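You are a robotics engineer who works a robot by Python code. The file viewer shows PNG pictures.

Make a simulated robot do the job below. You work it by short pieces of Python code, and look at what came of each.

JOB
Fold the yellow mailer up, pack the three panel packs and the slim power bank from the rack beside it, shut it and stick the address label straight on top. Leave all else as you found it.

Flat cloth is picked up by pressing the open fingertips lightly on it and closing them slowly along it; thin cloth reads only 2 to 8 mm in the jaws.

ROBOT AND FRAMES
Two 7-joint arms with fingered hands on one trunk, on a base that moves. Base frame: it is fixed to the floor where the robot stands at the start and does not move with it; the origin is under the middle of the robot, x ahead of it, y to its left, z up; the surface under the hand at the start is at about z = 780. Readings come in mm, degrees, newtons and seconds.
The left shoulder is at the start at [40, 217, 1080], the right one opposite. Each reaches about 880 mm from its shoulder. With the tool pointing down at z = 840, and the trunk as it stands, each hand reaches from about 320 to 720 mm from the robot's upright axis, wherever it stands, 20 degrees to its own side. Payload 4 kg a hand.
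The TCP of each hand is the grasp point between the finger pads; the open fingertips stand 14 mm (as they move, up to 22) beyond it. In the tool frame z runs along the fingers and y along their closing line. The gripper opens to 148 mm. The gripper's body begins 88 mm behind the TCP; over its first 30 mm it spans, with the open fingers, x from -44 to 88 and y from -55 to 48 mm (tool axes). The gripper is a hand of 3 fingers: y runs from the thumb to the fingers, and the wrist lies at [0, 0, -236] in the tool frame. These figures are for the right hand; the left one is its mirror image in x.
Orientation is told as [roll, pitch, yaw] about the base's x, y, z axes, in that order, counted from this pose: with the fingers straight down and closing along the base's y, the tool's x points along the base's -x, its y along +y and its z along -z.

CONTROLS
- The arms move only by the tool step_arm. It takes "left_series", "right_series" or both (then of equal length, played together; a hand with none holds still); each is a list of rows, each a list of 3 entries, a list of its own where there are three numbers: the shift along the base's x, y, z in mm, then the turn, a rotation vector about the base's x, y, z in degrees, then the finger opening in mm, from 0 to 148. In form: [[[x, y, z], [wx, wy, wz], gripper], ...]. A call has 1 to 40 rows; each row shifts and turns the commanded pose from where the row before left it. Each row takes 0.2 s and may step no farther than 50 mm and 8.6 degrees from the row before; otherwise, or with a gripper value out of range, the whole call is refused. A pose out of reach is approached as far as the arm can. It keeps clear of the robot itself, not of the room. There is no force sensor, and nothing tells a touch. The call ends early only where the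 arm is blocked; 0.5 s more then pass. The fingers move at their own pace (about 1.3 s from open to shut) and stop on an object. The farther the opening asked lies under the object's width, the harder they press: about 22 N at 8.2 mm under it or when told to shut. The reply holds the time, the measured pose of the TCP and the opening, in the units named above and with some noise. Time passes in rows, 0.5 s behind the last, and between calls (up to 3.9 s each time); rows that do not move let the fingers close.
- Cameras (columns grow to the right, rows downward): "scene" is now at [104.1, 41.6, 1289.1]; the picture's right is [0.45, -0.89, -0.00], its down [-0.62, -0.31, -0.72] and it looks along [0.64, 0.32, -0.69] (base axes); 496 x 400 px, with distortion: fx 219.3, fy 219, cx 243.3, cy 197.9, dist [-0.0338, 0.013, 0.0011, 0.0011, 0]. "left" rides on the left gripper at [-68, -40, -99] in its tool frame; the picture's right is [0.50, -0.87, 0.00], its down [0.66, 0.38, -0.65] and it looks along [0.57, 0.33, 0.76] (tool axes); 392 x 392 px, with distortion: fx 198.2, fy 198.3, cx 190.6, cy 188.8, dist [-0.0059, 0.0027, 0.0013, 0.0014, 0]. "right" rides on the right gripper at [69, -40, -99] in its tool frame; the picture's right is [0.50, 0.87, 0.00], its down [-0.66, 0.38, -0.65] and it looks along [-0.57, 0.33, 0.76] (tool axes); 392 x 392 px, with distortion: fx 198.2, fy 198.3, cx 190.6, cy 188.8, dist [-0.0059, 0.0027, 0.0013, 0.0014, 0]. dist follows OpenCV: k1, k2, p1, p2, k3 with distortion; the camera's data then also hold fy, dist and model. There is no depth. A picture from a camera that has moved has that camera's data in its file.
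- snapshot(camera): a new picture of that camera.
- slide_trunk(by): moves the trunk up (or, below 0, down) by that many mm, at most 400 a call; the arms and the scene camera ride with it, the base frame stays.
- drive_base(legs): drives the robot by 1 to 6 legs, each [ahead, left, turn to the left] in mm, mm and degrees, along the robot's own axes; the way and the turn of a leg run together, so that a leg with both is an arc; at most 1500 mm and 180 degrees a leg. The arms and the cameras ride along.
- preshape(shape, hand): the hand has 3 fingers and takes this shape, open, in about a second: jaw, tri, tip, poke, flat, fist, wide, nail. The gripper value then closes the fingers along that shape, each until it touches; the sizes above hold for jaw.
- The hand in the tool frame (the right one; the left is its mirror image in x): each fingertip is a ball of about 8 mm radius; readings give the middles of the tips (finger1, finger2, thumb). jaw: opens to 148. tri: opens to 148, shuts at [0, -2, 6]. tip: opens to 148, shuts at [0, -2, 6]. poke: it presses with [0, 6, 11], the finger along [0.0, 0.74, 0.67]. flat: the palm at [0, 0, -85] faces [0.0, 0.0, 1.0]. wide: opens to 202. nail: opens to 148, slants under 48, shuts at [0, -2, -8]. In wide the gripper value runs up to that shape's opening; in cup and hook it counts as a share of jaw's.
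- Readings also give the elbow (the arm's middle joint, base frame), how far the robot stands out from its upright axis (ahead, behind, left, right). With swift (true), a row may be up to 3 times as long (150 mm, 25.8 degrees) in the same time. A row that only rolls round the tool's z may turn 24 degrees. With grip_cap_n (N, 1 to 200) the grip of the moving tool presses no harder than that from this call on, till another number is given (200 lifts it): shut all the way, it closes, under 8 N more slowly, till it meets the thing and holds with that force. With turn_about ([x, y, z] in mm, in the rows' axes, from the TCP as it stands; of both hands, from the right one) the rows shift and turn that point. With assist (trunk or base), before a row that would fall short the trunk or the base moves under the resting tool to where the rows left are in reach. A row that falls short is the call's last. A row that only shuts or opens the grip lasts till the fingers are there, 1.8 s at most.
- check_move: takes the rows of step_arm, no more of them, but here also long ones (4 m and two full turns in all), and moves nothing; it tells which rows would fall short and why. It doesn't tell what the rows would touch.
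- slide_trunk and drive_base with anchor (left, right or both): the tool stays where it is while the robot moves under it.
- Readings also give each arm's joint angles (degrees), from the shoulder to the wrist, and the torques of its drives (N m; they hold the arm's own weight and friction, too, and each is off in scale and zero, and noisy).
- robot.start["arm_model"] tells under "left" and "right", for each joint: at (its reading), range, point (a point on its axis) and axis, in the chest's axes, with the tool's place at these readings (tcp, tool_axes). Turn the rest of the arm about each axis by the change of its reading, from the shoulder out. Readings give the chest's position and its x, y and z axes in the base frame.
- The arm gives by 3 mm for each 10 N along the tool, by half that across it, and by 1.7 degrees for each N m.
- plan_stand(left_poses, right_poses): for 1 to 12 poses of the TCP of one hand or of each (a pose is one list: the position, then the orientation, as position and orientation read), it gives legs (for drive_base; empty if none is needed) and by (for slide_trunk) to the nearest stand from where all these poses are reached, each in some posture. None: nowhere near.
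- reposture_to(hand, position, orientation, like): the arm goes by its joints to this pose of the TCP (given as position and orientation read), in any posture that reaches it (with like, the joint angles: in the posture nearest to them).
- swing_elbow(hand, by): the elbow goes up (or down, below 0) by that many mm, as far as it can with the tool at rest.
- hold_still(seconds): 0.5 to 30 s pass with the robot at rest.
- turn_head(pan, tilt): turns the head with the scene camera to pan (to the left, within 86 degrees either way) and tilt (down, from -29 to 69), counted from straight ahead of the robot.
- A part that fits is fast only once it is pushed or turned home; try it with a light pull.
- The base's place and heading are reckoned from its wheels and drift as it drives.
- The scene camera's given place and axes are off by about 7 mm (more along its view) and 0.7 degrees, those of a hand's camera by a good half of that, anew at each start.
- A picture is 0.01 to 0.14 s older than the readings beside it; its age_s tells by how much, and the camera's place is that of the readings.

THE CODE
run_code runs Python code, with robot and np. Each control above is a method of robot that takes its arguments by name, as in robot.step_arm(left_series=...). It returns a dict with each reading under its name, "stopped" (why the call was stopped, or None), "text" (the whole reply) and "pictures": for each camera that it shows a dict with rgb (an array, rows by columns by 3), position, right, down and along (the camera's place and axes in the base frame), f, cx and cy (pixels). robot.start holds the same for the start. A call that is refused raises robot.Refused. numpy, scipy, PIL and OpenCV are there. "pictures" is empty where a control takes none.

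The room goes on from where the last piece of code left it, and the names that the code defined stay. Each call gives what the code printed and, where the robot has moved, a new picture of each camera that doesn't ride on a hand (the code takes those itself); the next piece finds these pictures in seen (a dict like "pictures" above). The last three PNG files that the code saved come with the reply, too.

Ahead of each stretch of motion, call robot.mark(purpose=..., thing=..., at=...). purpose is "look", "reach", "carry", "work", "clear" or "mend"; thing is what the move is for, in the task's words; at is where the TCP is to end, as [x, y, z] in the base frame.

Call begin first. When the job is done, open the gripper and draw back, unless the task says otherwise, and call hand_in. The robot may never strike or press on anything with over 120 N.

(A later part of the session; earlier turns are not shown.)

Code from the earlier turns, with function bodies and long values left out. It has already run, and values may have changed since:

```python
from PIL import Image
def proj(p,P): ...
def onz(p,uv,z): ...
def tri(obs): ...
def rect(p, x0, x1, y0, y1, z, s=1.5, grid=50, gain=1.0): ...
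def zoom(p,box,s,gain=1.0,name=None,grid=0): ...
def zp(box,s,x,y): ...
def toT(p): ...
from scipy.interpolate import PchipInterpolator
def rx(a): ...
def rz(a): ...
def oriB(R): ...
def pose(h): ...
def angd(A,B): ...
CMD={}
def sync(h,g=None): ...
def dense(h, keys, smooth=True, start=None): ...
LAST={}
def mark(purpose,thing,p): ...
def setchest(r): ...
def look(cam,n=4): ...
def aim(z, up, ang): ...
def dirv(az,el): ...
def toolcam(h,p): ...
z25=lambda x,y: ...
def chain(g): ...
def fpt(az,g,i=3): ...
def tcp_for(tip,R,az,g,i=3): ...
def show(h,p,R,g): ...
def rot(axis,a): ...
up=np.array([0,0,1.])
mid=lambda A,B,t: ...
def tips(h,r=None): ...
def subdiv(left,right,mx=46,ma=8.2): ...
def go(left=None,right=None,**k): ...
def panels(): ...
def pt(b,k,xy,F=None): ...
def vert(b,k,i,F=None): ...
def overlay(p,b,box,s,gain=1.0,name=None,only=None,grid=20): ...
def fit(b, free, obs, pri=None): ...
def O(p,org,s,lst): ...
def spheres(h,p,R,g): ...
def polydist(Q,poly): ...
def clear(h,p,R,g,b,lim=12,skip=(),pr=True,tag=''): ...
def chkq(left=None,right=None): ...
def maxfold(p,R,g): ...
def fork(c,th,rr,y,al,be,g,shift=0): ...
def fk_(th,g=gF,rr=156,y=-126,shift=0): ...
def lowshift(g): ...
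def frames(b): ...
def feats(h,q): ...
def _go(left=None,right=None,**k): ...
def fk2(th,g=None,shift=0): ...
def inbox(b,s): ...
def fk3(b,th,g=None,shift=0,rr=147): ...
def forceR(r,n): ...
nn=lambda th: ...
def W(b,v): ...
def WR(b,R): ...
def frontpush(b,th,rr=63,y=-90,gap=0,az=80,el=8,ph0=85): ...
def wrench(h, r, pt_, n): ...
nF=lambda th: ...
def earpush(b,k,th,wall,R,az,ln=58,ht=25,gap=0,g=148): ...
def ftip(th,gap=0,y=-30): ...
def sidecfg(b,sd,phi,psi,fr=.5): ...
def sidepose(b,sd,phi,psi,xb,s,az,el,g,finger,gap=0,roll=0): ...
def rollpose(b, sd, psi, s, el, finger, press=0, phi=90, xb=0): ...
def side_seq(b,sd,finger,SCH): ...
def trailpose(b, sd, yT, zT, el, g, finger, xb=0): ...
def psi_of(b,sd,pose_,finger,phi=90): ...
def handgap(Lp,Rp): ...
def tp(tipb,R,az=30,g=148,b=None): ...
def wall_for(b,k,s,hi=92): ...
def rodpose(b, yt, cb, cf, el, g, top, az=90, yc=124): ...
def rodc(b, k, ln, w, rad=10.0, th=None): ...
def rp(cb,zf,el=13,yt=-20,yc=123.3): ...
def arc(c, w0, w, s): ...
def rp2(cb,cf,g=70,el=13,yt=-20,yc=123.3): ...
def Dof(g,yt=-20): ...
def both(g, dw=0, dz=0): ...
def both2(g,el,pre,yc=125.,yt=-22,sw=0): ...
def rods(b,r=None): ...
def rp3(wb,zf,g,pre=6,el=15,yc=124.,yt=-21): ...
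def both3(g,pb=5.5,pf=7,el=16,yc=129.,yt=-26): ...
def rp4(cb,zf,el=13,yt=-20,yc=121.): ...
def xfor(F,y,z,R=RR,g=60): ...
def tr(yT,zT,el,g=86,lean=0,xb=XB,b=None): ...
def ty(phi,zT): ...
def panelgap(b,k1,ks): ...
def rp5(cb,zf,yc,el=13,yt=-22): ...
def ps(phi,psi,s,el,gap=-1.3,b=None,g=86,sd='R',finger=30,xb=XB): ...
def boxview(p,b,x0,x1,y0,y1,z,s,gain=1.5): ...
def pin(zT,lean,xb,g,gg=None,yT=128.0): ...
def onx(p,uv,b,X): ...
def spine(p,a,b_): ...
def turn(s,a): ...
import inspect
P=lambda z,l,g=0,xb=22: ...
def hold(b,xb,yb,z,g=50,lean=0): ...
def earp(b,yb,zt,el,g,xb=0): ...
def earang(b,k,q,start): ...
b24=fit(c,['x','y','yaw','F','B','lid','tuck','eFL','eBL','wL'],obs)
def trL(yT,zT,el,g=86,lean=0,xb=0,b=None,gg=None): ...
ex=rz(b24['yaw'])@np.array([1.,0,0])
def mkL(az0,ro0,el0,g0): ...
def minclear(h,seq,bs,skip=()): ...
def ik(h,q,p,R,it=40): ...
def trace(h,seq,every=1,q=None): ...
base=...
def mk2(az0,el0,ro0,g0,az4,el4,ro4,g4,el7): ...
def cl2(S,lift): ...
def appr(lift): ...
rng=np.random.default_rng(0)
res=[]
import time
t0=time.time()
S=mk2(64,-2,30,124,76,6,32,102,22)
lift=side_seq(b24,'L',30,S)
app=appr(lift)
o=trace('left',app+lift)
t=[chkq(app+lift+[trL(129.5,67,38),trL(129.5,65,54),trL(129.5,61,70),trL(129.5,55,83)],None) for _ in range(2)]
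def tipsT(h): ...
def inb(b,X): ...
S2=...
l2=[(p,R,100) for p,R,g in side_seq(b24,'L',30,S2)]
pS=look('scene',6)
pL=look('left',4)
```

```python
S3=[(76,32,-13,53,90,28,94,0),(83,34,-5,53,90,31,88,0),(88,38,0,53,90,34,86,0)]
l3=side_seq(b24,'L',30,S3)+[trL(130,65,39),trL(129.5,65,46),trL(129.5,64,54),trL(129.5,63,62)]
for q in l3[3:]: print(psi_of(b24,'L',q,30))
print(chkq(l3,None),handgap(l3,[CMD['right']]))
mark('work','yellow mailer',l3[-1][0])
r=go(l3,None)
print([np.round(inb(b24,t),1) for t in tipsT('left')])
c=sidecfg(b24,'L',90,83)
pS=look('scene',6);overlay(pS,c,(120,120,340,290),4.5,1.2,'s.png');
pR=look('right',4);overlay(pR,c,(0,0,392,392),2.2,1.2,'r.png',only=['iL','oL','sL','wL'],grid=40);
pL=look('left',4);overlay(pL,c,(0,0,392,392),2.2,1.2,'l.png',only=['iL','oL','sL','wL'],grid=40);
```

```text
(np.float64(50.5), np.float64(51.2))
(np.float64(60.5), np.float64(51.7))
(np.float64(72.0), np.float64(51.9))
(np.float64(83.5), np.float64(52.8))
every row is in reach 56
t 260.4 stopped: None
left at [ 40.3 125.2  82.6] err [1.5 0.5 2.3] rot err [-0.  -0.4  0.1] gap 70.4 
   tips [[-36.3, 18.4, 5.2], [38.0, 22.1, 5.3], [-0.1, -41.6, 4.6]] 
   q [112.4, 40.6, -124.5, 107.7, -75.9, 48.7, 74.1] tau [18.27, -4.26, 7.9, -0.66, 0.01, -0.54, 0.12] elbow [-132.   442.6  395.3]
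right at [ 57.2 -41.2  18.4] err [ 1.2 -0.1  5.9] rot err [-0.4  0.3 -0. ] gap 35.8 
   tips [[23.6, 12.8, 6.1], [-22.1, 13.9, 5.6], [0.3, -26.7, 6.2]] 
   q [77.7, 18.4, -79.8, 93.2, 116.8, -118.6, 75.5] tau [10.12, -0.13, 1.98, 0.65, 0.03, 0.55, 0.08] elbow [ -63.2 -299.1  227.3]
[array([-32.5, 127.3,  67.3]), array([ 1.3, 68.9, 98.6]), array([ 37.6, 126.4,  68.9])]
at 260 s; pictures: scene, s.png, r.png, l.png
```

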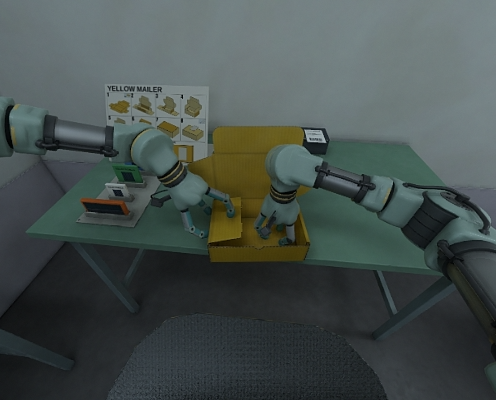

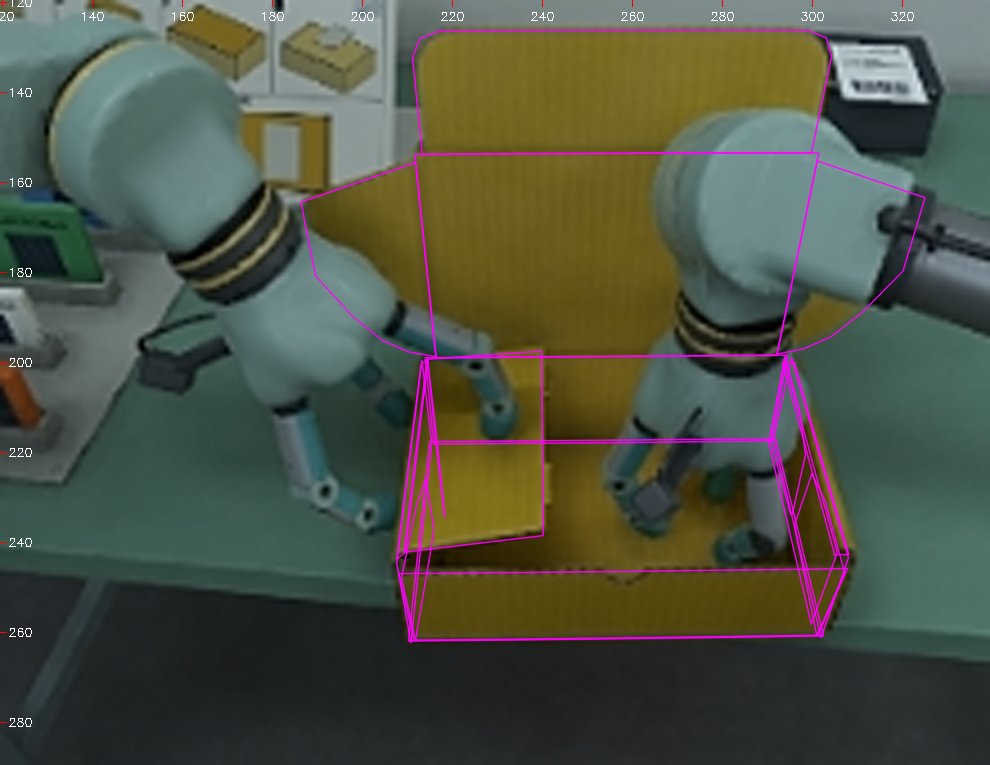

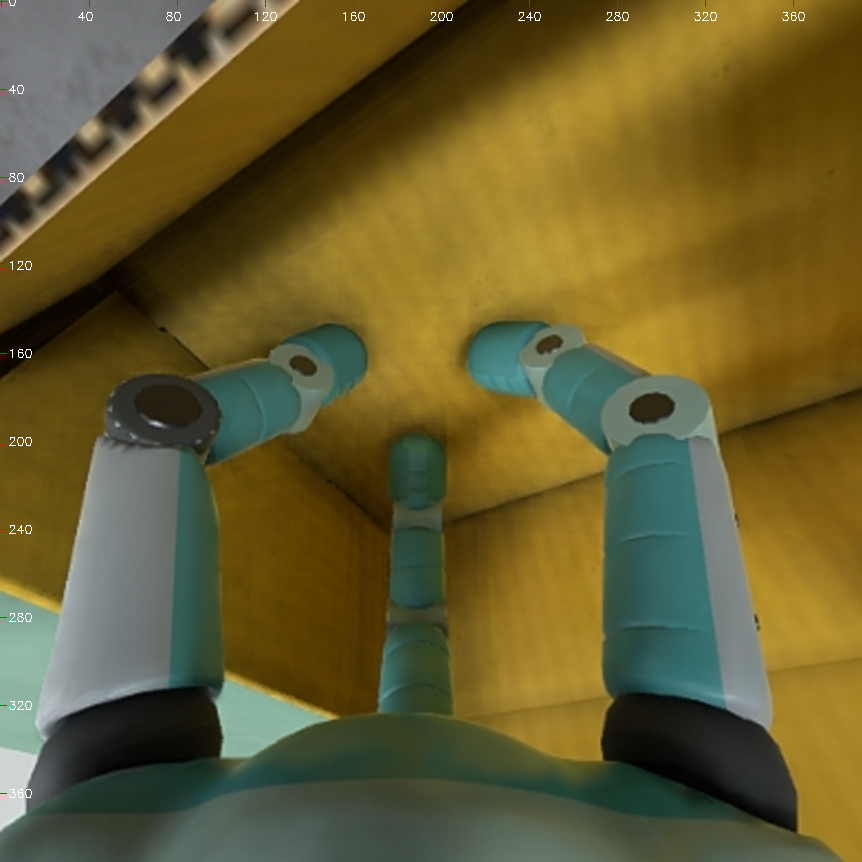

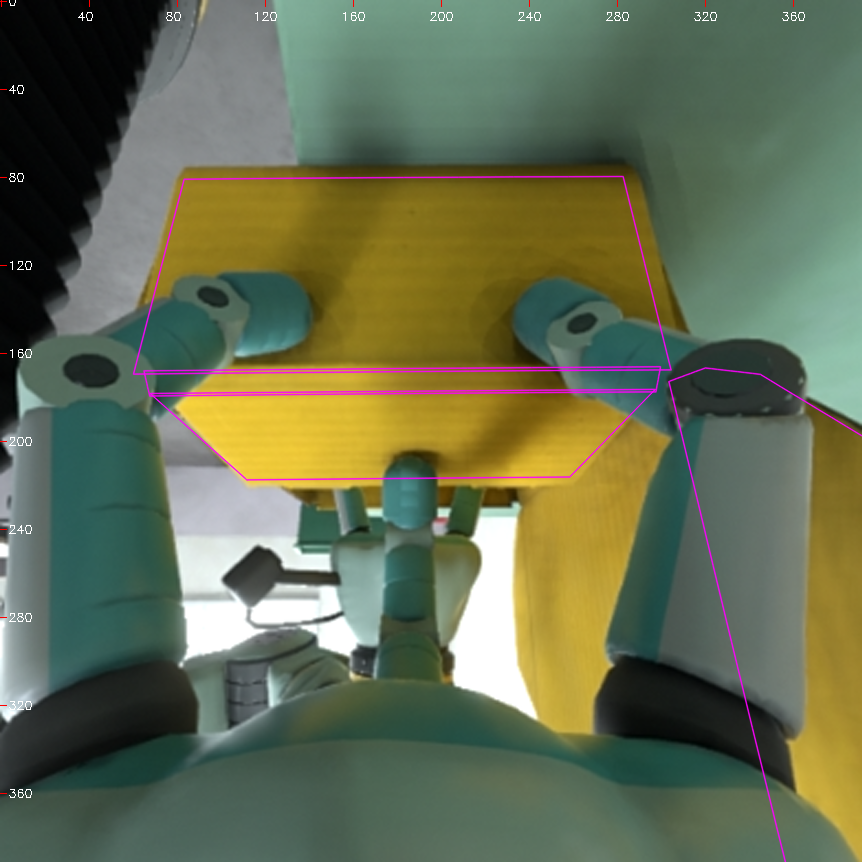

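```python
l4=[trL(131,58,70),trL(131,54,77),trL(131,51,83)]+[trL(130.5,z,el,g) for g,z,el in [(78,50,85),(70,49,86),(62,47,87),(54,45,88),(46,42,89)]]+[trL(129,z,90,g) for g,z in [(39,38),(32,34),(25,30),(19,28)]]+[trL(128,27,90,12,gg=16),trL(128,27,90,0,gg=16)]
print(chkq(l4,None),handgap(l4,[CMD['right']]))
print(chkq(l4+[trL(128,27,90,0,20,10,gg=16),trL(128,20,90,0,36,22,gg=16),trL(128,-5,90,0,42,15,gg=16)],None))
for q in l4[::3]: clear('left',*q,sidecfg(b24,'L',90,180),lim=10,skip=('iL','oL','sL','eFL','eBL'))
mark('work','yellow mailer',l4[-1][0])
r=go(l4,None,grip_cap_n=16)
print([np.round(inb(b24,t),1) for t in tipsT('left')])
c=sidecfg(b24,'L',90,180)
pS=look('scene',6);overlay(pS,c,(120,120,340,290),4.5,1.2,'s.png');
pL=look('left',4);overlay(pL,c,(0,0,392,392),2.2,1.2,'l.png',only=['iL','oL','sL','wL'],grid=40);
```

```text
every row is in reach 37
left hand would fall short: row 17 (row 17: joint 3, 5 at its end (1 is at the shoulder); short by 8.0 mm and 2.0 degrees; another posture of the arm reaches the last pose; with assist the robot looks for a place from which the rows are in reach)
 left [ 39. 124.  72.] {}
 left [ 39. 123.  58.] {}
 left [ 38. 128.  52.] {}
 left [ 38. 132.  40.] {}
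 left [ 38. 135.  33.] {}
t 264.4 stopped: None
left at [ 38.3 133.9  34.4] err [ 0.7 -0.9  1.4] rot err [-0.2 -0.3 -0.3] gap 33.8 
   tips [[-13.6, 4.7, 1.9], [18.8, 11.2, 4.0], [-0.4, -19.9, 3.4]] 
   q [112.1, 23.3, -128.6, 102.4, -92.7, 68.0, 85.4] tau [18.58, 0.09, 5.03, -1.13, -0.12, 0.24, 0.08] elbow [-84.6 345.  412.1]
right at [ 57.1 -41.4  18.3] err [ 1.1 -0.3  5.8] rot err [-0.2  0.3 -0.1] gap 35.3 
   tips [[23.6, 12.8, 6.1], [-22.1, 13.9, 5.6], [-0.1, -24.4, 5.8]] 
   q [77.7, 18.4, -79.8, 93.2, 116.8, -118.5, 75.6] tau [10.03, 0.12, 1.6, -0.27, -0.32, 0.08, -0.06] elbow [ -63.2 -299.1  227.3]
[array([-11.6, 128.1,  33. ]), array([-1.1, 96.7, 30.9]), array([ 16.3, 128.8,  31.6])]
at 269 s; pictures: scene, s.png, l.png
```

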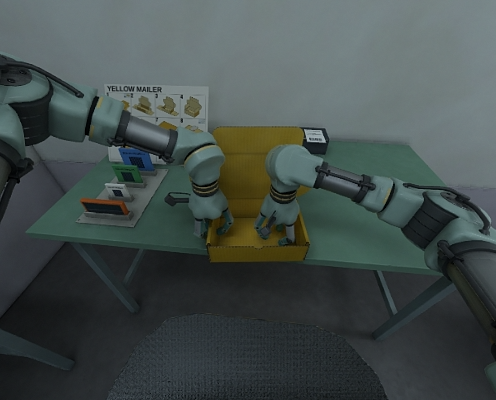

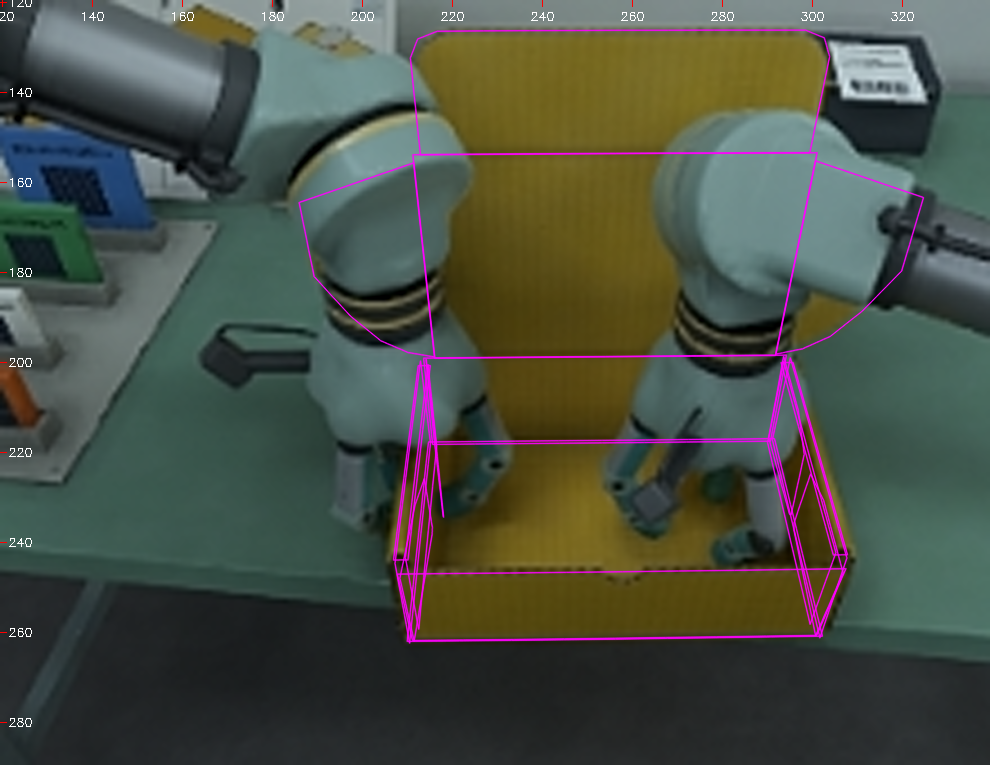

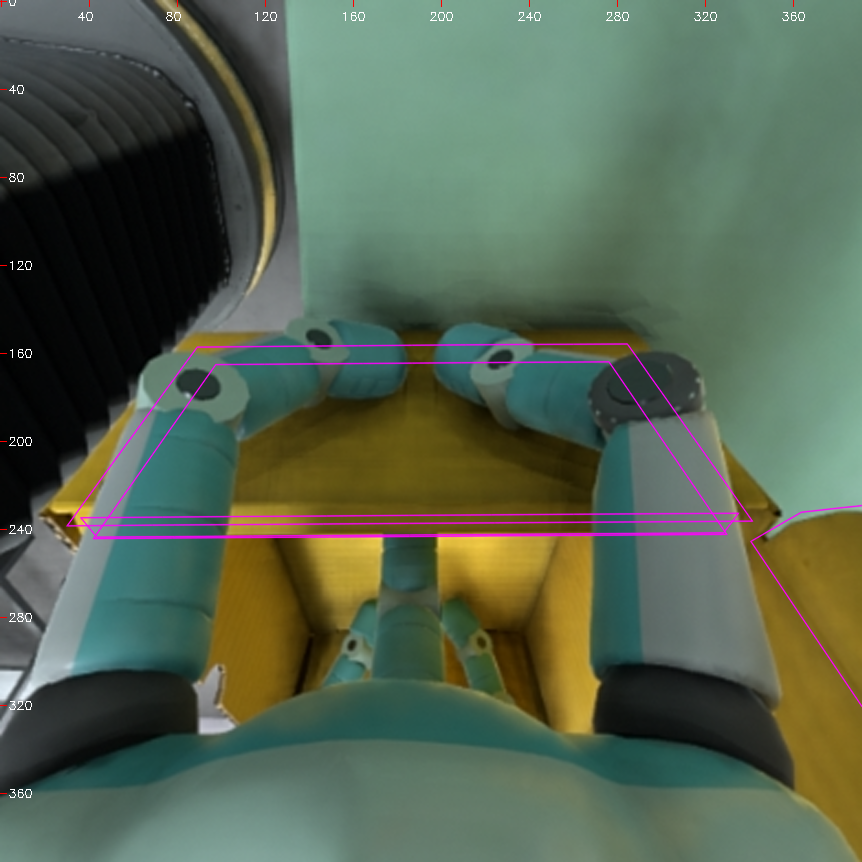

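```python
l5=dense('left',[(2,*trL(127,17,90,0,gg=16)),(4,*trL(127,17,90,0,gg=16))])
mark('work','yellow mailer',l5[-1][0])
r=go(l5,None,grip_cap_n=36)
print([np.round(inb(b24,t),1) for t in tipsT('left')])
pS=look('scene',8);zoom(pS,(170,185,290,275),8,1.6,'s.png',grid=10);
pL=look('left',4);zoom(pL,(0,120,392,340),2.8,1.3,'l.png',grid=40);
```

```text
t 269.8 stopped: None
left at [ 36.2 135.2  31. ] err [-1.5  1.4  8. ] rot err [ 0.3 -0.5  0.1] gap 27.5 
   tips [[-6.6, -2.0, -2.2], [10.9, 6.2, 1.1], [0.1, -13.2, 0.1]] 
   q [111.6, 22.9, -128.9, 102.2, -93.5, 67.8, 86.4] tau [11.65, -4.22, 5.73, 0.26, 0.22, -1.24, -0.05] elbow [-86.1 343.3 405.6]
right at [ 57.  -40.9  18.8] err [1.  0.2 6.3] rot err [-0.3  0.2  0.1] gap 36.1 
   tips [[23.6, 12.8, 6.1], [-22.1, 13.9, 5.6], [-0.1, -24.4, 5.8]] 
   q [77.6, 18.4, -79.7, 93.1, 116.6, -118.5, 75.3] tau [10.47, -1.19, 1.51, 0.32, 0.24, 0.44, 0.02] elbow [ -63.2 -299.1  227.3]
[array([ -2.9, 127.2,  33.2]), array([ -1.2, 108. ,  29.8]), array([ 10.2, 127.1,  31. ])]
at 270 s; pictures: scene, s.png, l.png
```

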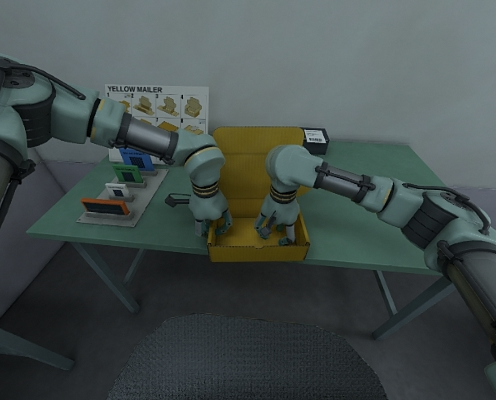

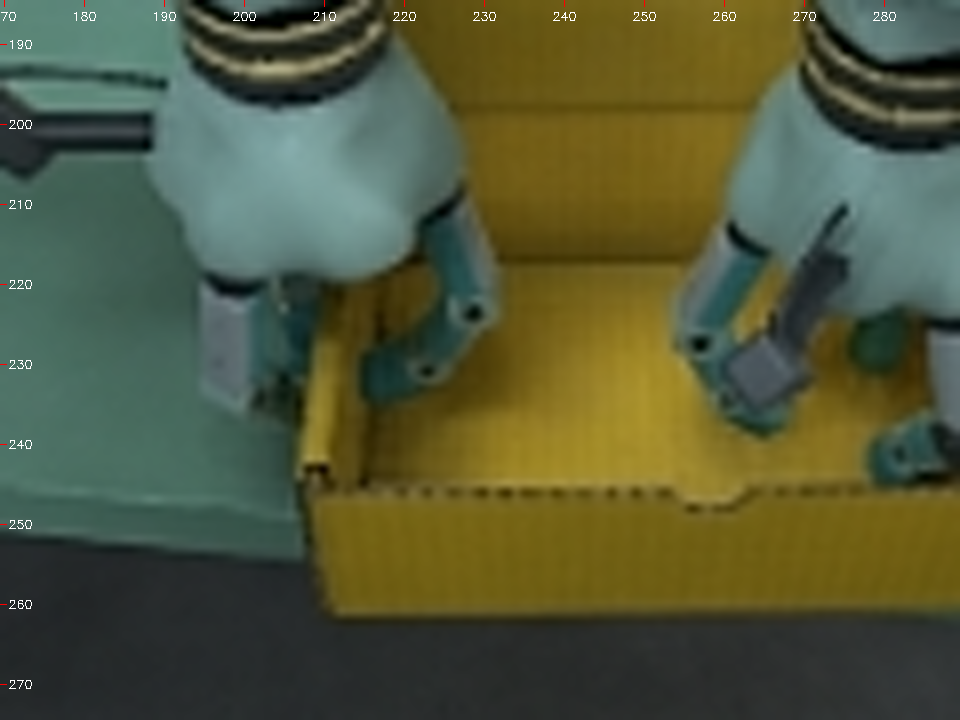

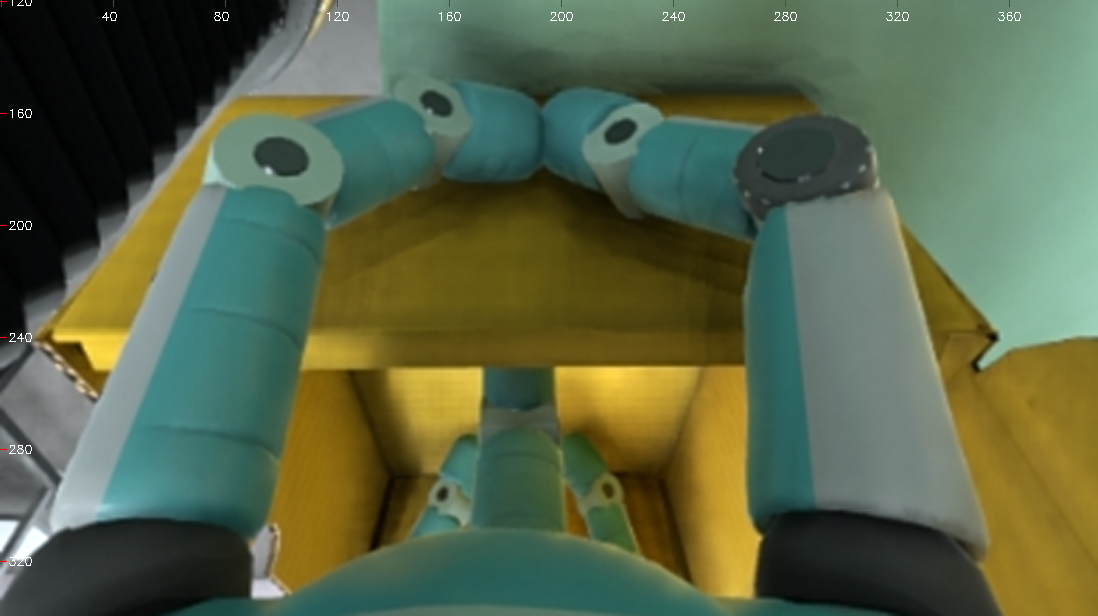

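```python
pL=look('left',10)
c=sidecfg(b24,'L',90,180)
a=zoom(pL,(0,225,60,275),10,1.4,None,grid=10);b_=zoom(pL,(315,225,375,275),10,1.4,None,grid=10)
Image.fromarray(np.hstack([a,b_])).save('l.png')
for c1 in (90,75,60):
    Fb=frames(c)['base'];out=[]
    # outer faces: hinge c1 at (118.3, 1.25+75), spine 6.4 long
    h1=np.array([118.3,76.25]);h2=h1+6.4*np.array([-np.sin(np.radians(c1)),np.cos(np.radians(c1))])
    for xb in (-74.5,74.5):
        out.append(np.round(proj(pL,[W(c,[xb,h1[0]+1.25,h1[1]+.6]),W(c,[xb,h2[0]-1.0,h2[1]+1.25])]),1).tolist())
    print(c1,out)
```

```text
90 [[[31.1, 242.3], [39.2, 253.5]], [[341.5, 239.4], [333.9, 250.6]]]
75 [[[31.1, 242.3], [37.1, 256.3]], [[341.5, 239.4], [335.9, 253.3]]]
60 [[[31.1, 242.3], [34.7, 258.5]], [[341.5, 239.4], [338.4, 255.4]]]
at 270 s; pictures: l.png
```

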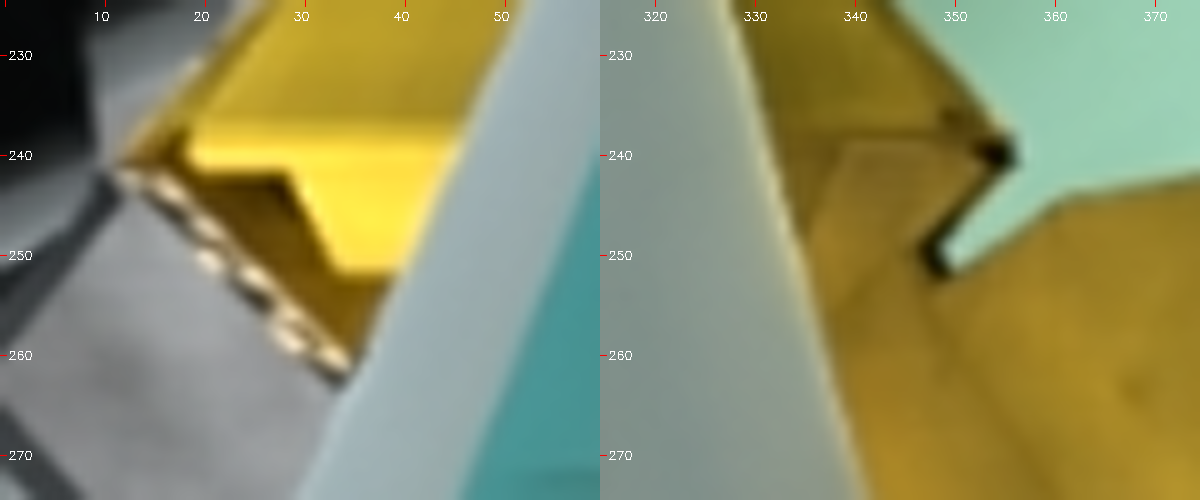

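```python
pA=look('scene',12)
zoom(pA,(66,135,176,232),9,1.35,'s.png',grid=10)
zoom(pA,(100,80,215,170),9,1.25,'r.png',grid=0)
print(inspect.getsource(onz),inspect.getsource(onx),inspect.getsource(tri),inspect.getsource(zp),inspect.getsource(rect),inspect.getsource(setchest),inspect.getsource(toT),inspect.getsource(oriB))
print(pA['position'],LAST['r']['stands out'])
```

```text
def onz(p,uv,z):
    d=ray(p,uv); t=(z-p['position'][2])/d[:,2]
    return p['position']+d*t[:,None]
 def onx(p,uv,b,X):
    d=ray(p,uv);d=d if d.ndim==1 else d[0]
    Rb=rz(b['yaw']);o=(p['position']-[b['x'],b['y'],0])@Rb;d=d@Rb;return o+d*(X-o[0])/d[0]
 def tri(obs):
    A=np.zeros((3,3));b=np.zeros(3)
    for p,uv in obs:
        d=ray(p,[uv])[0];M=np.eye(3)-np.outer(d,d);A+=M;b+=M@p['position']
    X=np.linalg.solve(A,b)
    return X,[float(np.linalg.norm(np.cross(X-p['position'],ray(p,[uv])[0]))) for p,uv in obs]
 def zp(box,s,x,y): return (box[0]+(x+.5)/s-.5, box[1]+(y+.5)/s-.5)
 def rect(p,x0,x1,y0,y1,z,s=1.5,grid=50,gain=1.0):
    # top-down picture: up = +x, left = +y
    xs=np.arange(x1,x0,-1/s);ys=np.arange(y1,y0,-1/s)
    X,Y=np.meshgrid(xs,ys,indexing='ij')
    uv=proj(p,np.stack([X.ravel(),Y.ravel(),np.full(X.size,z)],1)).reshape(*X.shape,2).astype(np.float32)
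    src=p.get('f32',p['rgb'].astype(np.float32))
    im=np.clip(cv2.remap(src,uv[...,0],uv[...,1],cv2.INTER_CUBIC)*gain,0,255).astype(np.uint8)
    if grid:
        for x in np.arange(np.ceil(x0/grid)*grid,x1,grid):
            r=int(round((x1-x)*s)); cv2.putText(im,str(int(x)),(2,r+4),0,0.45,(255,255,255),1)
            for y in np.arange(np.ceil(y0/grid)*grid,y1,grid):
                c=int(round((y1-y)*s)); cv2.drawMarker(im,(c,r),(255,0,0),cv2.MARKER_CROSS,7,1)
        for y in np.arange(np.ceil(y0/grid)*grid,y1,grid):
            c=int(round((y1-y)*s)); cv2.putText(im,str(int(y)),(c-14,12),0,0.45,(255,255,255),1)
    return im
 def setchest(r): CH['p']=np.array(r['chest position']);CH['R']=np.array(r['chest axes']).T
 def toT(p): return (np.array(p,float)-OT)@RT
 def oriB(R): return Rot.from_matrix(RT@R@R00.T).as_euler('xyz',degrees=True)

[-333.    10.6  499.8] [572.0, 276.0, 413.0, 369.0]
at 270 s; pictures: s.png, r.png
```

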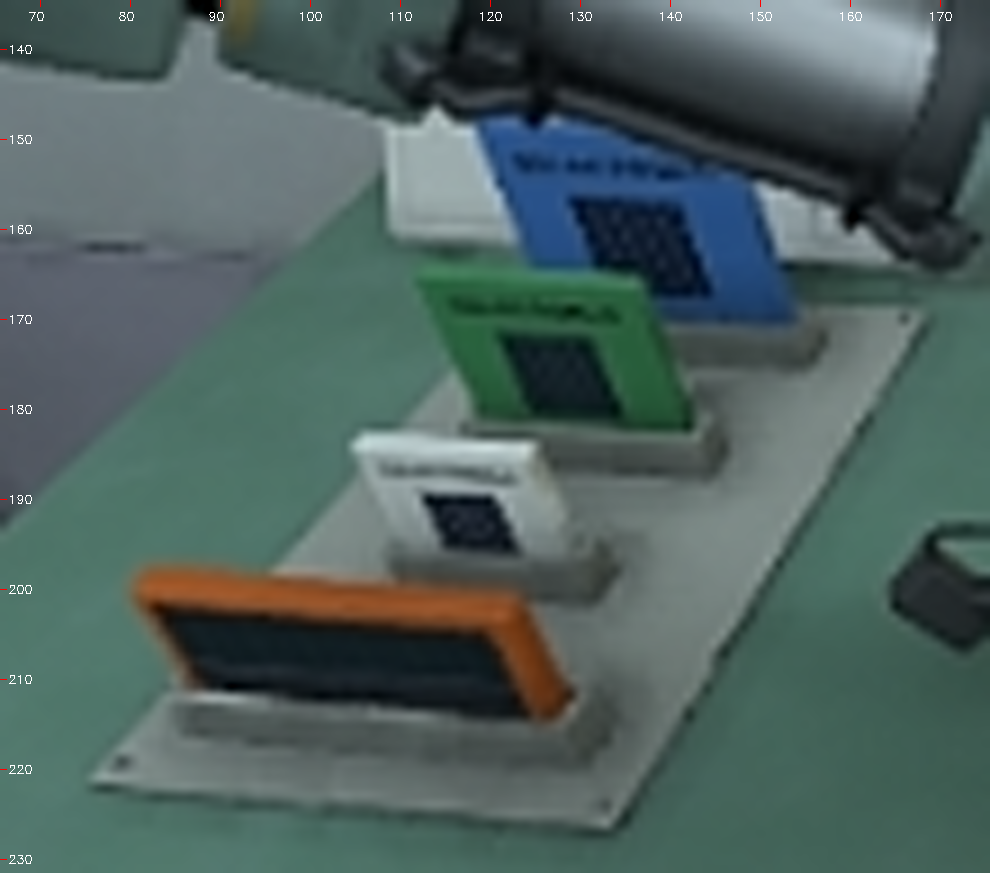

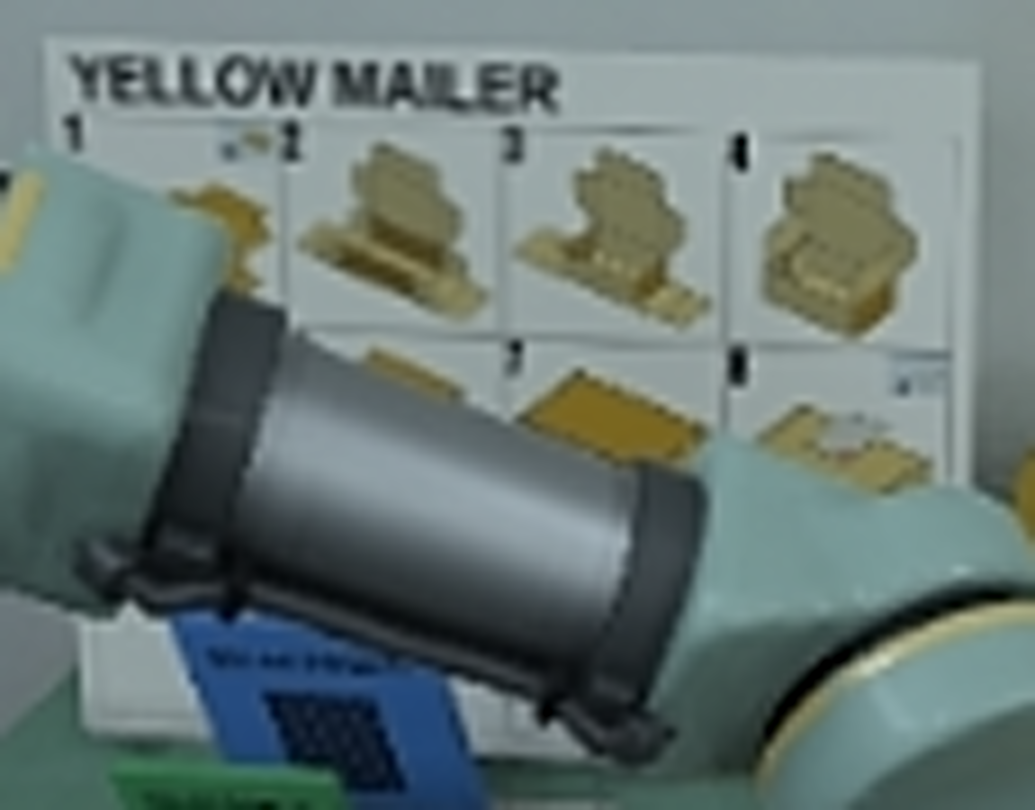

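```python
Z=lambda x,y:zp((66,135),9,x,y)
print('plate',np.round(onz(pA,[Z(92,783),Z(615,828),Z(928,311)],2)))
print('blocks',np.round(onz(pA,[Z(180,733),Z(590,765),Z(612,738),Z(388,592),Z(597,605),Z(620,580),Z(712,473),Z(729,452),Z(812,365),Z(828,347)],3)))
b0=dict(x=0,y=0,yaw=0)
for nm,X,pts in [('bank',88,[(133,595),(515,622),(560,720)]),('white',178,[(353,450),(527,458),(565,556)]),('green',258,[(415,278),(633,286),(690,430)]),('blue',338,[(476,122),(745,140),(795,324)])]:
    print(nm,[np.round(onx(pA,[Z(*q)],b0,X)).tolist() for q in pts])
Rpick=aim(np.array([0,0,-1.]),np.array([-1.,0,0]),150)
def Rlay(el): return aim(dirv(-90,el),np.cos(np.radians(el))*up+np.sin(np.radians(el))*np.array([0,-1.,0]),150)
q0=np.array(LAST['r']['left_joint angles'])
for d in [(100,100),(120,130),(140,130),(140,180)]:
    D=np.array([*d,0]);out=[]
    q=q0
    for p,R in [(np.array([50,140,130.]),mid(CMD['left'][1],Rpick,.3)),(np.array([200,400,200.])-D,mid(CMD['left'][1],Rpick,.7)),(np.array([342,470,190.])-D,Rpick),(np.array([342,470,105.])-D,Rpick),(np.array([200,400,200.])-D,mid(Rpick,Rlay(35),.5)),(np.array([52,10,65.]),Rlay(35)),(np.array([52,25,25.]),Rlay(58))]:
        q,e=ik('left',q,p,R,100);out.append((np.round(q).astype(int).tolist(),round(e)))
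    print(d,*out,sep='\n  ')
```

```text
plate [[ 52. 564.   2.]
 [ 53. 375.   2.]
 [352. 378.   2.]]
blocks [[ 76. 547.   3.]
 [ 78. 396.   3.]
 [ 90. 395.   3.]
 [152. 514.   3.]
 [154. 432.   3.]
 [168. 430.   3.]
 [232. 423.   3.]
 [246. 422.   3.]
 [306. 412.   3.]
 [320. 410.   3.]]
bank [[88.0, 544.0, 58.0], [88.0, 407.0, 59.0], [88.0, 409.0, 13.0]]
white [[178.0, 523.0, 50.0], [178.0, 454.0, 52.0], [178.0, 457.0, 3.0]]
green [[258.0, 537.0, 71.0], [258.0, 445.0, 73.0], [258.0, 444.0, 3.0]]
blue [[338.0, 547.0, 94.0], [338.0, 430.0, 92.0], [338.0, 434.0, 0.0]]
(100, 100)
  ([121, 25, -126, 98, -85, 79, 80], 0)
  ([127, 36, -132, 80, -86, 95, 54], 0)
  ([108, 18, -142, 20, -74, 107, 20], 21)
  ([101, 18, -145, 20, -66, 98, 24], 15)
  ([121, 34, -145, 56, -54, 108, 69], 0)
  ([104, 30, -133, 97, -2, 29, 129], 0)
  ([114, 15, -147, 97, -16, 25, 155], 0)
(120, 130)
  ([121, 25, -126, 98, -85, 79, 80], 0)
  ([129, 35, -131, 87, -85, 93, 62], 0)
  ([104, 12, -144, 7, -78, 119, 11], 9)
  ([96, 12, -142, 6, -74, 111, 15], 0)
  ([109, 44, -106, 67, -84, 114, 88], 0)
  ([85, 38, -102, 97, -59, 39, 171], 0)
  ([111, 20, -139, 97, -39, 28, 172], 0)
(140, 130)
  ([121, 25, -126, 98, -85, 79, 80], 0)
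  ([130, 38, -131, 92, -86, 92, 65], 0)
  ([111, 20, -135, 30, -83, 109, 27], 0)
  ([106, 24, -134, 40, -80, 95, 38], 0)
  ([122, 43, -130, 74, -64, 101, 88], 0)
  ([99, 34, -123, 97, -24, 30, 148], 0)
  ([111, 19, -140, 97, -35, 27, 170], 0)
(140, 180)
  ([121, 25, -126, 98, -85, 79, 80], 0)
  ([129, 33, -128, 93, -84, 90, 72], 0)
  ([112, 18, -133, 37, -82, 106, 36], 0)
  ([107, 21, -132, 45, -81, 93, 46], 0)
  ([121, 40, -127, 78, -62, 95, 96], 0)
  ([98, 34, -122, 97, -26, 30, 149], 0)
  ([111, 19, -140, 97, -38, 28, 171], 0)
at 270 s; pictures: none, as the robot has not moved
```

```python
pl,Rl=pose('left');cR=W(b24,[0,-115,0]);a=-b24['yaw']
tl=lambda f,dz:(cR+rz(a*f)@(pl-cR)+[0,0,dz],rz(a*f)@Rl,0)
sL=dense('left',[(2,*tl(0,0)),(2,*tl(0,1)),(6,*tl(1,1.5))])
p0,R0,g0=CMD['right']
sR=dense('right',[(2,p0+[0,0,36],R0,36),(3,p0+[-8,-4,116],R0,36),(5,p0+[-40,-190,170],rx(25)@R0,50)])
for q in sR: clear('right',*q,sidecfg(b24,'L',90,180),lim=8)
print(chkq(sL,sR))
mark('carry','yellow mailer',sL[-1][0])
r=go(sL,sR,grip_cap_n=36)
mark('carry','yellow mailer',sL[-1][0]+[130,130,0])
r=robot.drive_base(legs=[[130,130,0]]);print(r['text'][:900]);setchest(r);LAST['r']=r
c0=CMD['left'];sync('left');sync('right');print(CMD['left'][0]-c0[0],angd(CMD['left'][1],c0[1]))
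b25=sidecfg(b24,'L',90,180);cc=cR+rz(a)@(W(b24,[0,0,0])-cR)+CMD['left'][0]-c0[0];b25.update(x=cc[0],y=cc[1],yaw=0.,eFL=90,eBL=90)
pB=look('scene',12);overlay(pB,b25,(140,110,350,290),5,1.2,'s.png');
```

```text
right [ 56. -41.  29.] {}
 right [ 56. -41.  48.] {}
 right [ 55. -42.  75.] {}
 right [ 52. -43. 105.] {}
 right [ 48. -45. 128.] {}
 right [ 44. -56. 144.] {}
 right [ 38. -84. 159.] {}
 right [  32. -124.  171.] {}
 right [  24. -174.  179.] {}
 right [  16. -231.  182.] {}
every row is in reach
t 273.6 stopped: None
left at [ 65.  136.5  35. ] err [ 0.6 -0.5  2.5] rot err [-0.1  0.  -0.2] gap 21.8 
   tips [[-6.9, -2.7, 0.7], [10.3, 7.4, 2.1], [-0.4, -11.8, 2.1]] 
   q [110.3, 22.2, -128.6, 96.2, -91.6, 68.9, 73.7] tau [20.7, 0.18, 5.95, -1.68, -0.31, 0.02, 0.05] elbow [-80.1 342.8 409.7]
right at [  19.8 -233.6  181.9] err [ 3.8 -2.5 -0.6] rot err [-0.1 -0.1 -0.2] gap 48.1 
   tips [[27.5, 16.5, 6.4], [-27.3, 17.0, 6.2], [0.3, -32.8, 5.8]] 
   q [79.2, 56.0, -56.5, 105.7, 143.7, -115.5, 53.5] tau [13.12, 1.37, 5.3, 0.45, 0.23, 0.41, 0.07] elbow [-183.1 -500.2  279.2]
time_s: 276.1
left_position: [634.3, 530.3, 814.2]
left_orientation: [-0.8, 0.0, 102.8]
left_finger_gap: 21.7
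left_shape: jaw
left_fingertips: [[-6.9, -2.7, 0.7], [10.6, 8.6, 2.6], [-0.4, -11.8, 2.1]]
left_joint angles: [110.4, 22.1, -128.8, 96.4, -91.8, 68.9, 73.8]
left_joint torques: [20.25, -1.07, 6.4, -1.73, -0.25, -0.1, 0.12]
left_elbow: [554.8, 761.2, 1186.9]
right_position: [480.8, 189.8, 959.7]
right_orientation: [17.5, 18.7, -67.4]
right_finger_gap: 48.0
right_shape: jaw
right_fingertips: [[27.5, 16.5, 6.4], [-27.3, 17.0, 6.2], [0.3, -32.8, 5.8]]
right_joint angles: [79.1, 56.0, -56.5, 105.9, 143.6, -115.4, 53.5]
right_joint torques: [12.72, 2.13, 5.78, -0.15, 0.34, 0.27, -0.01]
right_elbow: [208.7, -5.0, 1057.9]
trunk travel left (down, up): [-254.0, 251.0]
robot x, y, heading: [101.5, 555.4, -16.6]
stands out: [575.0, 276.0, 408.0, 585.0]
chest position: [107.5, 553.0, 1083.1]
[128.2 130.9   0.8] [ 0.1 -0.  -0.1]
at 276 s; pictures: scene, s.png
```

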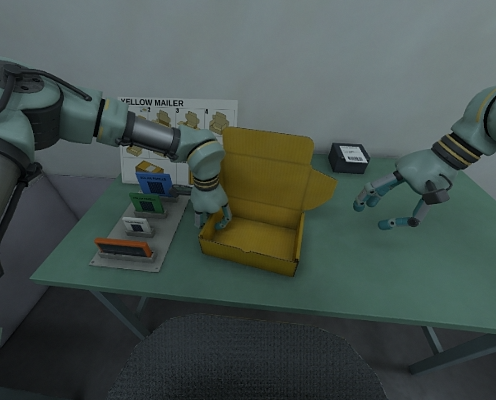

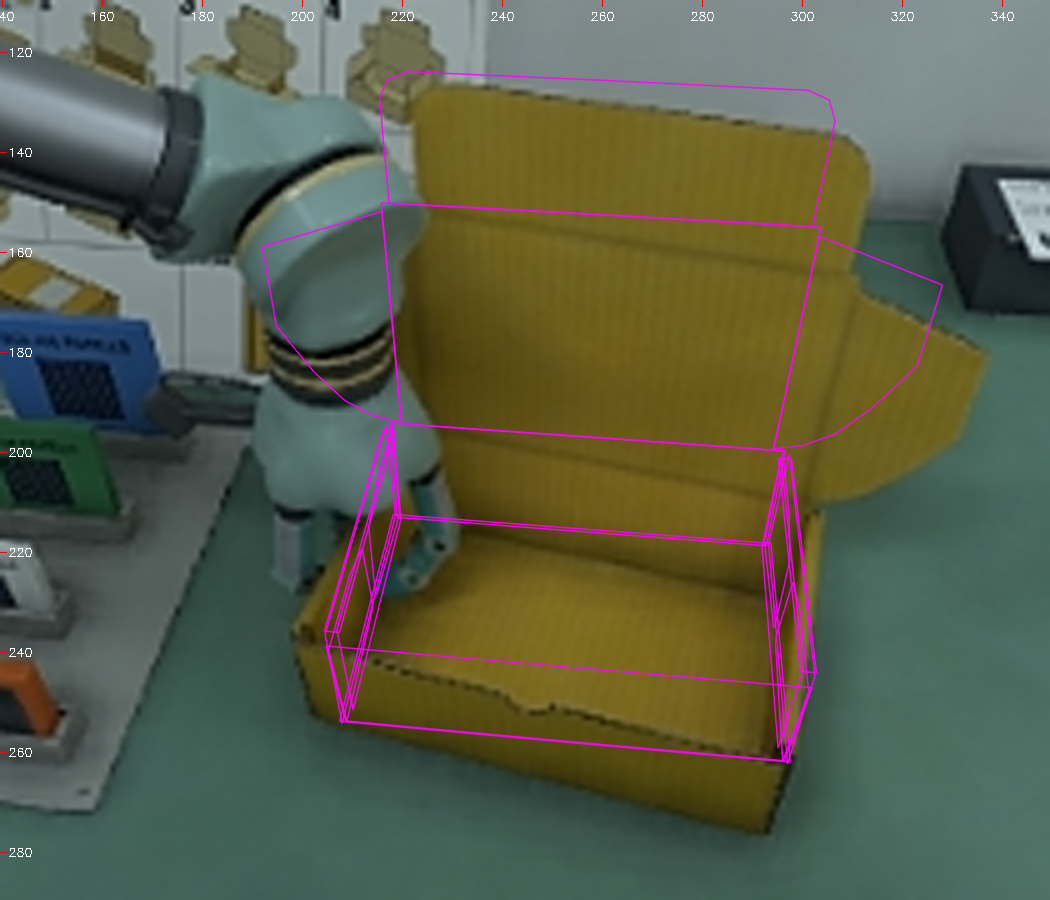

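```python
obs=O(pB,(140,110),5,[('base',(-79.2,-120.8,-2.5),(769,835)),('base',(-79.2,120.8,-2.5),(311,714)),('oR',(-78.5,-194.5,-2.5),(791,762)),('oL',(-78.5,194.5,-2.5),(291,637)),('lid',(299.7,-108.5,0),(855,275)),('wR',5,(988,352)),('tuck',(369.7,90,0),(440,84)),('tuck',(369.7,-90,0),(838,132)),('lid',(151.7,-108.5,0),(805,499)),('base',(75.4,-110.6,0),(787,600))])
c=dict(b25);c.update(yaw=-10,x=175)
b25=fit(c,['x','y','yaw','B','lid','tuck','wR'],obs)
overlay(pB,b25,(140,110,350,290),5,1.2,'s.png');
zoom(pB,(82,160,200,280),8,1.35,'r.png',grid=10);
```

```text
{'x': 171.6, 'y': 147.9, 'yaw': -10.3, 'B': 81.2, 'lid': 9.9, 'tuck': 2.9, 'wR': 0.5} rms 0.85
at 276 s; pictures: s.png, r.png
```

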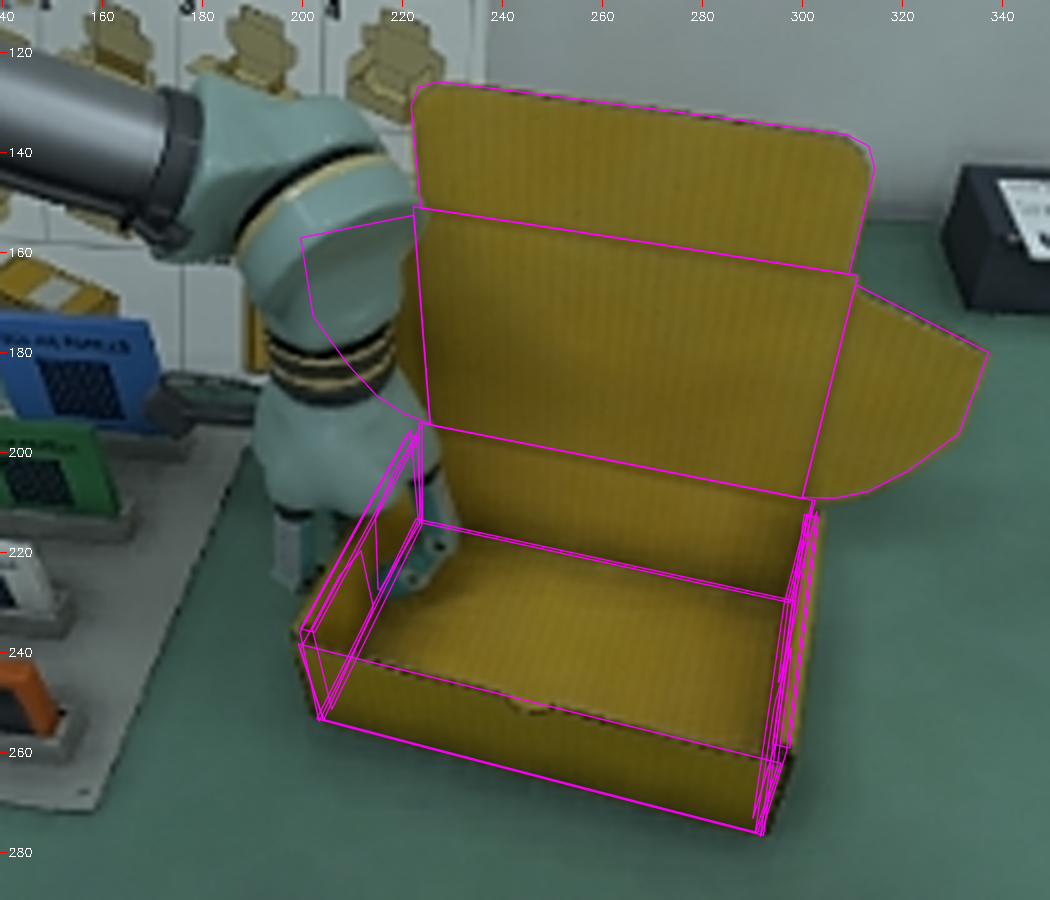

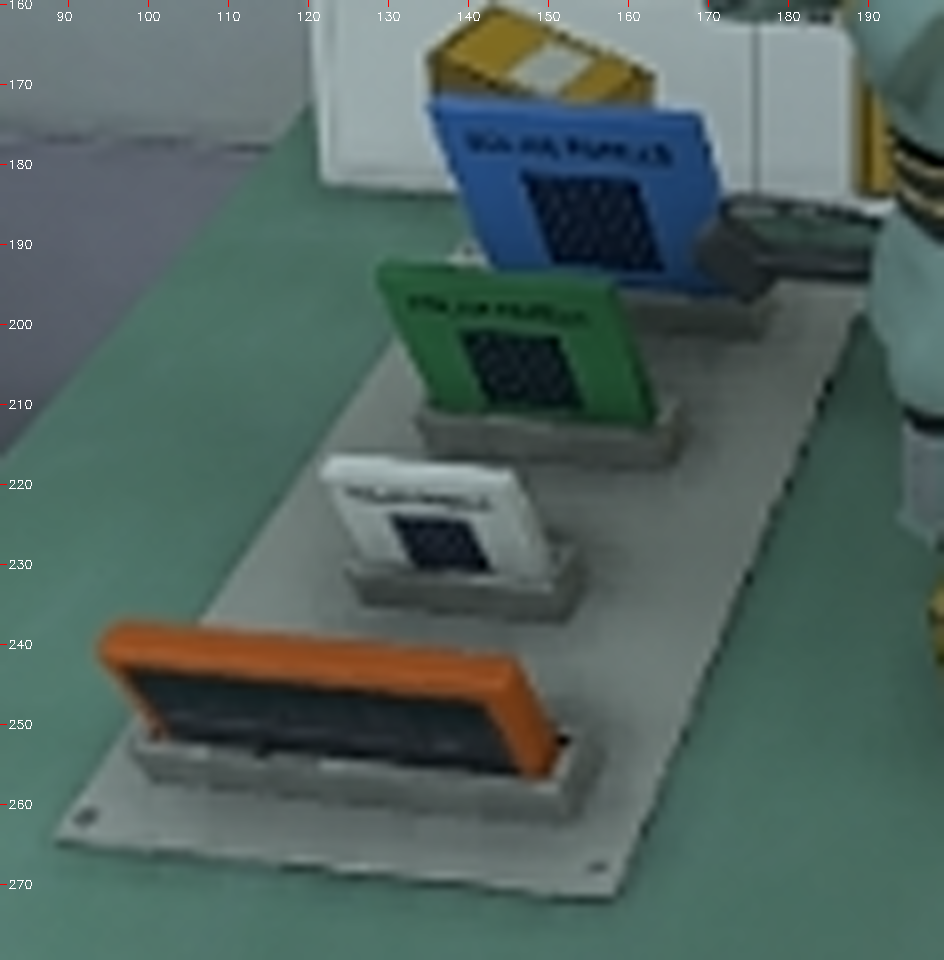

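```python
Z2=lambda x,y:zp((82,160),8,x,y)
print('plate',np.round(onz(pB,[Z2(53,840),Z2(615,898),Z2(448,247)],2)))
print('blocks',np.round(onz(pB,[Z2(150,783),Z2(572,824),Z2(598,785),Z2(359,605),Z2(567,622),Z2(586,590),Z2(428,452),Z2(670,470),Z2(685,445),Z2(762,339)],3)))
print('card',np.round(onz(pB,[Z2(322,183),Z2(860,212)],0)))
for nm,X,pts in [('bank',80,[(97,655),(503,682),(545,778),(157,735)]),('white',157,[(320,474),(505,482),(547,579),(363,563)]),('green',235,[(375,273),(613,284),(654,428),(430,408)]),('blue',311,[(429,108),(697,124),(740,290),(490,266)])]:
    print(nm,[np.round(onx(pB,[Z2(*q)],b0,X)).tolist() for q in pts])
for nm,a,b_ in [('greenTL',(415,278),(375,273)),('greenTR',(633,286),(613,284)),('whiteTL',(353,450),(320,474)),('whiteTR',(527,458),(505,482)),('plateFR',(615,828),(615,898)),('plateFL',(92,783),(53,840))]:
    print(nm,tri([(pA,Z(*a)),(pB,Z2(*b_))]))
print('thick',np.round(onz(pB,[Z2(300,666),Z2(305,634)],66)),np.round(onz(pB,[Z2(410,478),Z2(415,458)],70)),np.round(onz(pB,[Z2(490,279),Z2(495,263)],90)),np.round(onz(pB,[Z2(560,117),Z2(565,102)],110)))
```

```text
plate [[ 52. 565.   2.]
 [ 53. 376.   2.]
 [347. 572.   2.]]
blocks [[ 74. 545.   3.]
 [ 76. 399.   3.]
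 [ 90. 397.   3.]
 [152. 512.   3.]
 [153. 434.   3.]
 [168. 433.   3.]
 [227. 522.   3.]
 [228. 423.   3.]
 [241. 422.   3.]
 [303. 412.   3.]]
card [[388. 655.   0.]
 [393. 397.   0.]]
bank [[80.0, 536.0, 67.0], [80.0, 402.0, 73.0], [80.0, 405.0, 22.0], [80.0, 536.0, 24.0]]
white [[157.0, 504.0, 69.0], [157.0, 437.0, 73.0], [157.0, 437.0, 22.0], [157.0, 506.0, 22.0]]
green [[235.0, 516.0, 90.0], [235.0, 425.0, 93.0], [235.0, 429.0, 18.0], [235.0, 519.0, 20.0]]
blue [[311.0, 527.0, 107.0], [311.0, 419.0, 108.0], [311.0, 420.0, 23.0], [311.0, 528.0, 26.0]]
greenTL (array([243.8, 523.9,  81.3]), [0.02329083513308101, 0.023290835133073024])
greenTR (array([236.9, 428.1,  89.6]), [1.3857166566650445, 1.3857166566650383])
whiteTL (array([161. , 507. ,  64.2]), [0.4514889959946629, 0.45148899599469733])
whiteTR (array([165.9, 443.8,  62.1]), [0.10908295369961091, 0.1090829536995602])
plateFR (array([ 53.2, 376.2,   1.1]), [0.29196437938415387, 0.2919643793840956])
plateFL (array([ 52.9, 566.3,   0.1]), [0.6826098695494235, 0.6826098695494558])
thick [[ 84. 472.  66.]
 [ 95. 476.  66.]] [[158. 471.  70.]
 [166. 474.  70.]] [[236. 473.  90.]
 [244. 475.  90.]] [[307. 471. 110.]
 [317. 473. 110.]]
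at 276 s; pictures: none, as the robot has not moved
```

```python
p0,R0,_=CMD['left']
sL=dense('left',[(4,p0+[-33,0,-1],R0,0),(1,p0+[-33,0,-2],R0,0)])
mark('carry','yellow mailer',sL[-1][0]);r=go(sL,None,quiet=True)
sL=dense('left',[(2,p0+[-33,0,0],R0,40),(3,p0+[-33,0,24],R0,48)])
mark('clear','yellow mailer',sL[-1][0]);r=go(sL,None)
pS=look('scene',10);c=dict(b25);c.update(yaw=0,x=156)
overlay(pS,c,(140,110,350,290),5,1.2,'s.png');zoom(pS,(180,190,290,280),9,1.5,'r.png',grid=10)
pL=look('left',4);zoom(pL,(0,0,392,392),2.4,1.3,'l.png',grid=40);
```

```text
t 279.5 stopped: None
left at [159.8 266.1  57.3] err [ 0.2 -1.8 -0. ] rot err [ 0.  -0.1 -0.2] gap 47.2 
   tips [[-27.4, 14.2, 6.4], [28.2, 15.0, 5.6], [0.6, -31.9, 5.8]] 
   q [114.6, 24.4, -128.1, 105.0, -93.0, 69.8, 79.2] tau [19.78, -0.38, 6.56, -1.88, -0.13, 0.06, 0.06] elbow [ 32.2 479.2 428.2]
right at [ 146.5 -102.2  180.8] err [-0.1 -0.1 -0. ] rot err [ 0.  0. -0.] gap 48.0 
   tips [[27.5, 16.5, 6.4], [-27.3, 17.0, 6.2], [0.3, -32.8, 5.8]] 
   q [79.1, 56.0, -56.5, 105.9, 143.6, -115.4, 53.5] tau [12.83, 1.52, 5.49, 0.16, 0.38, 0.32, 0.05] elbow [ -55.2 -369.4  277.9]
at 280 s; pictures: scene, s.png, r.png, l.png
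```

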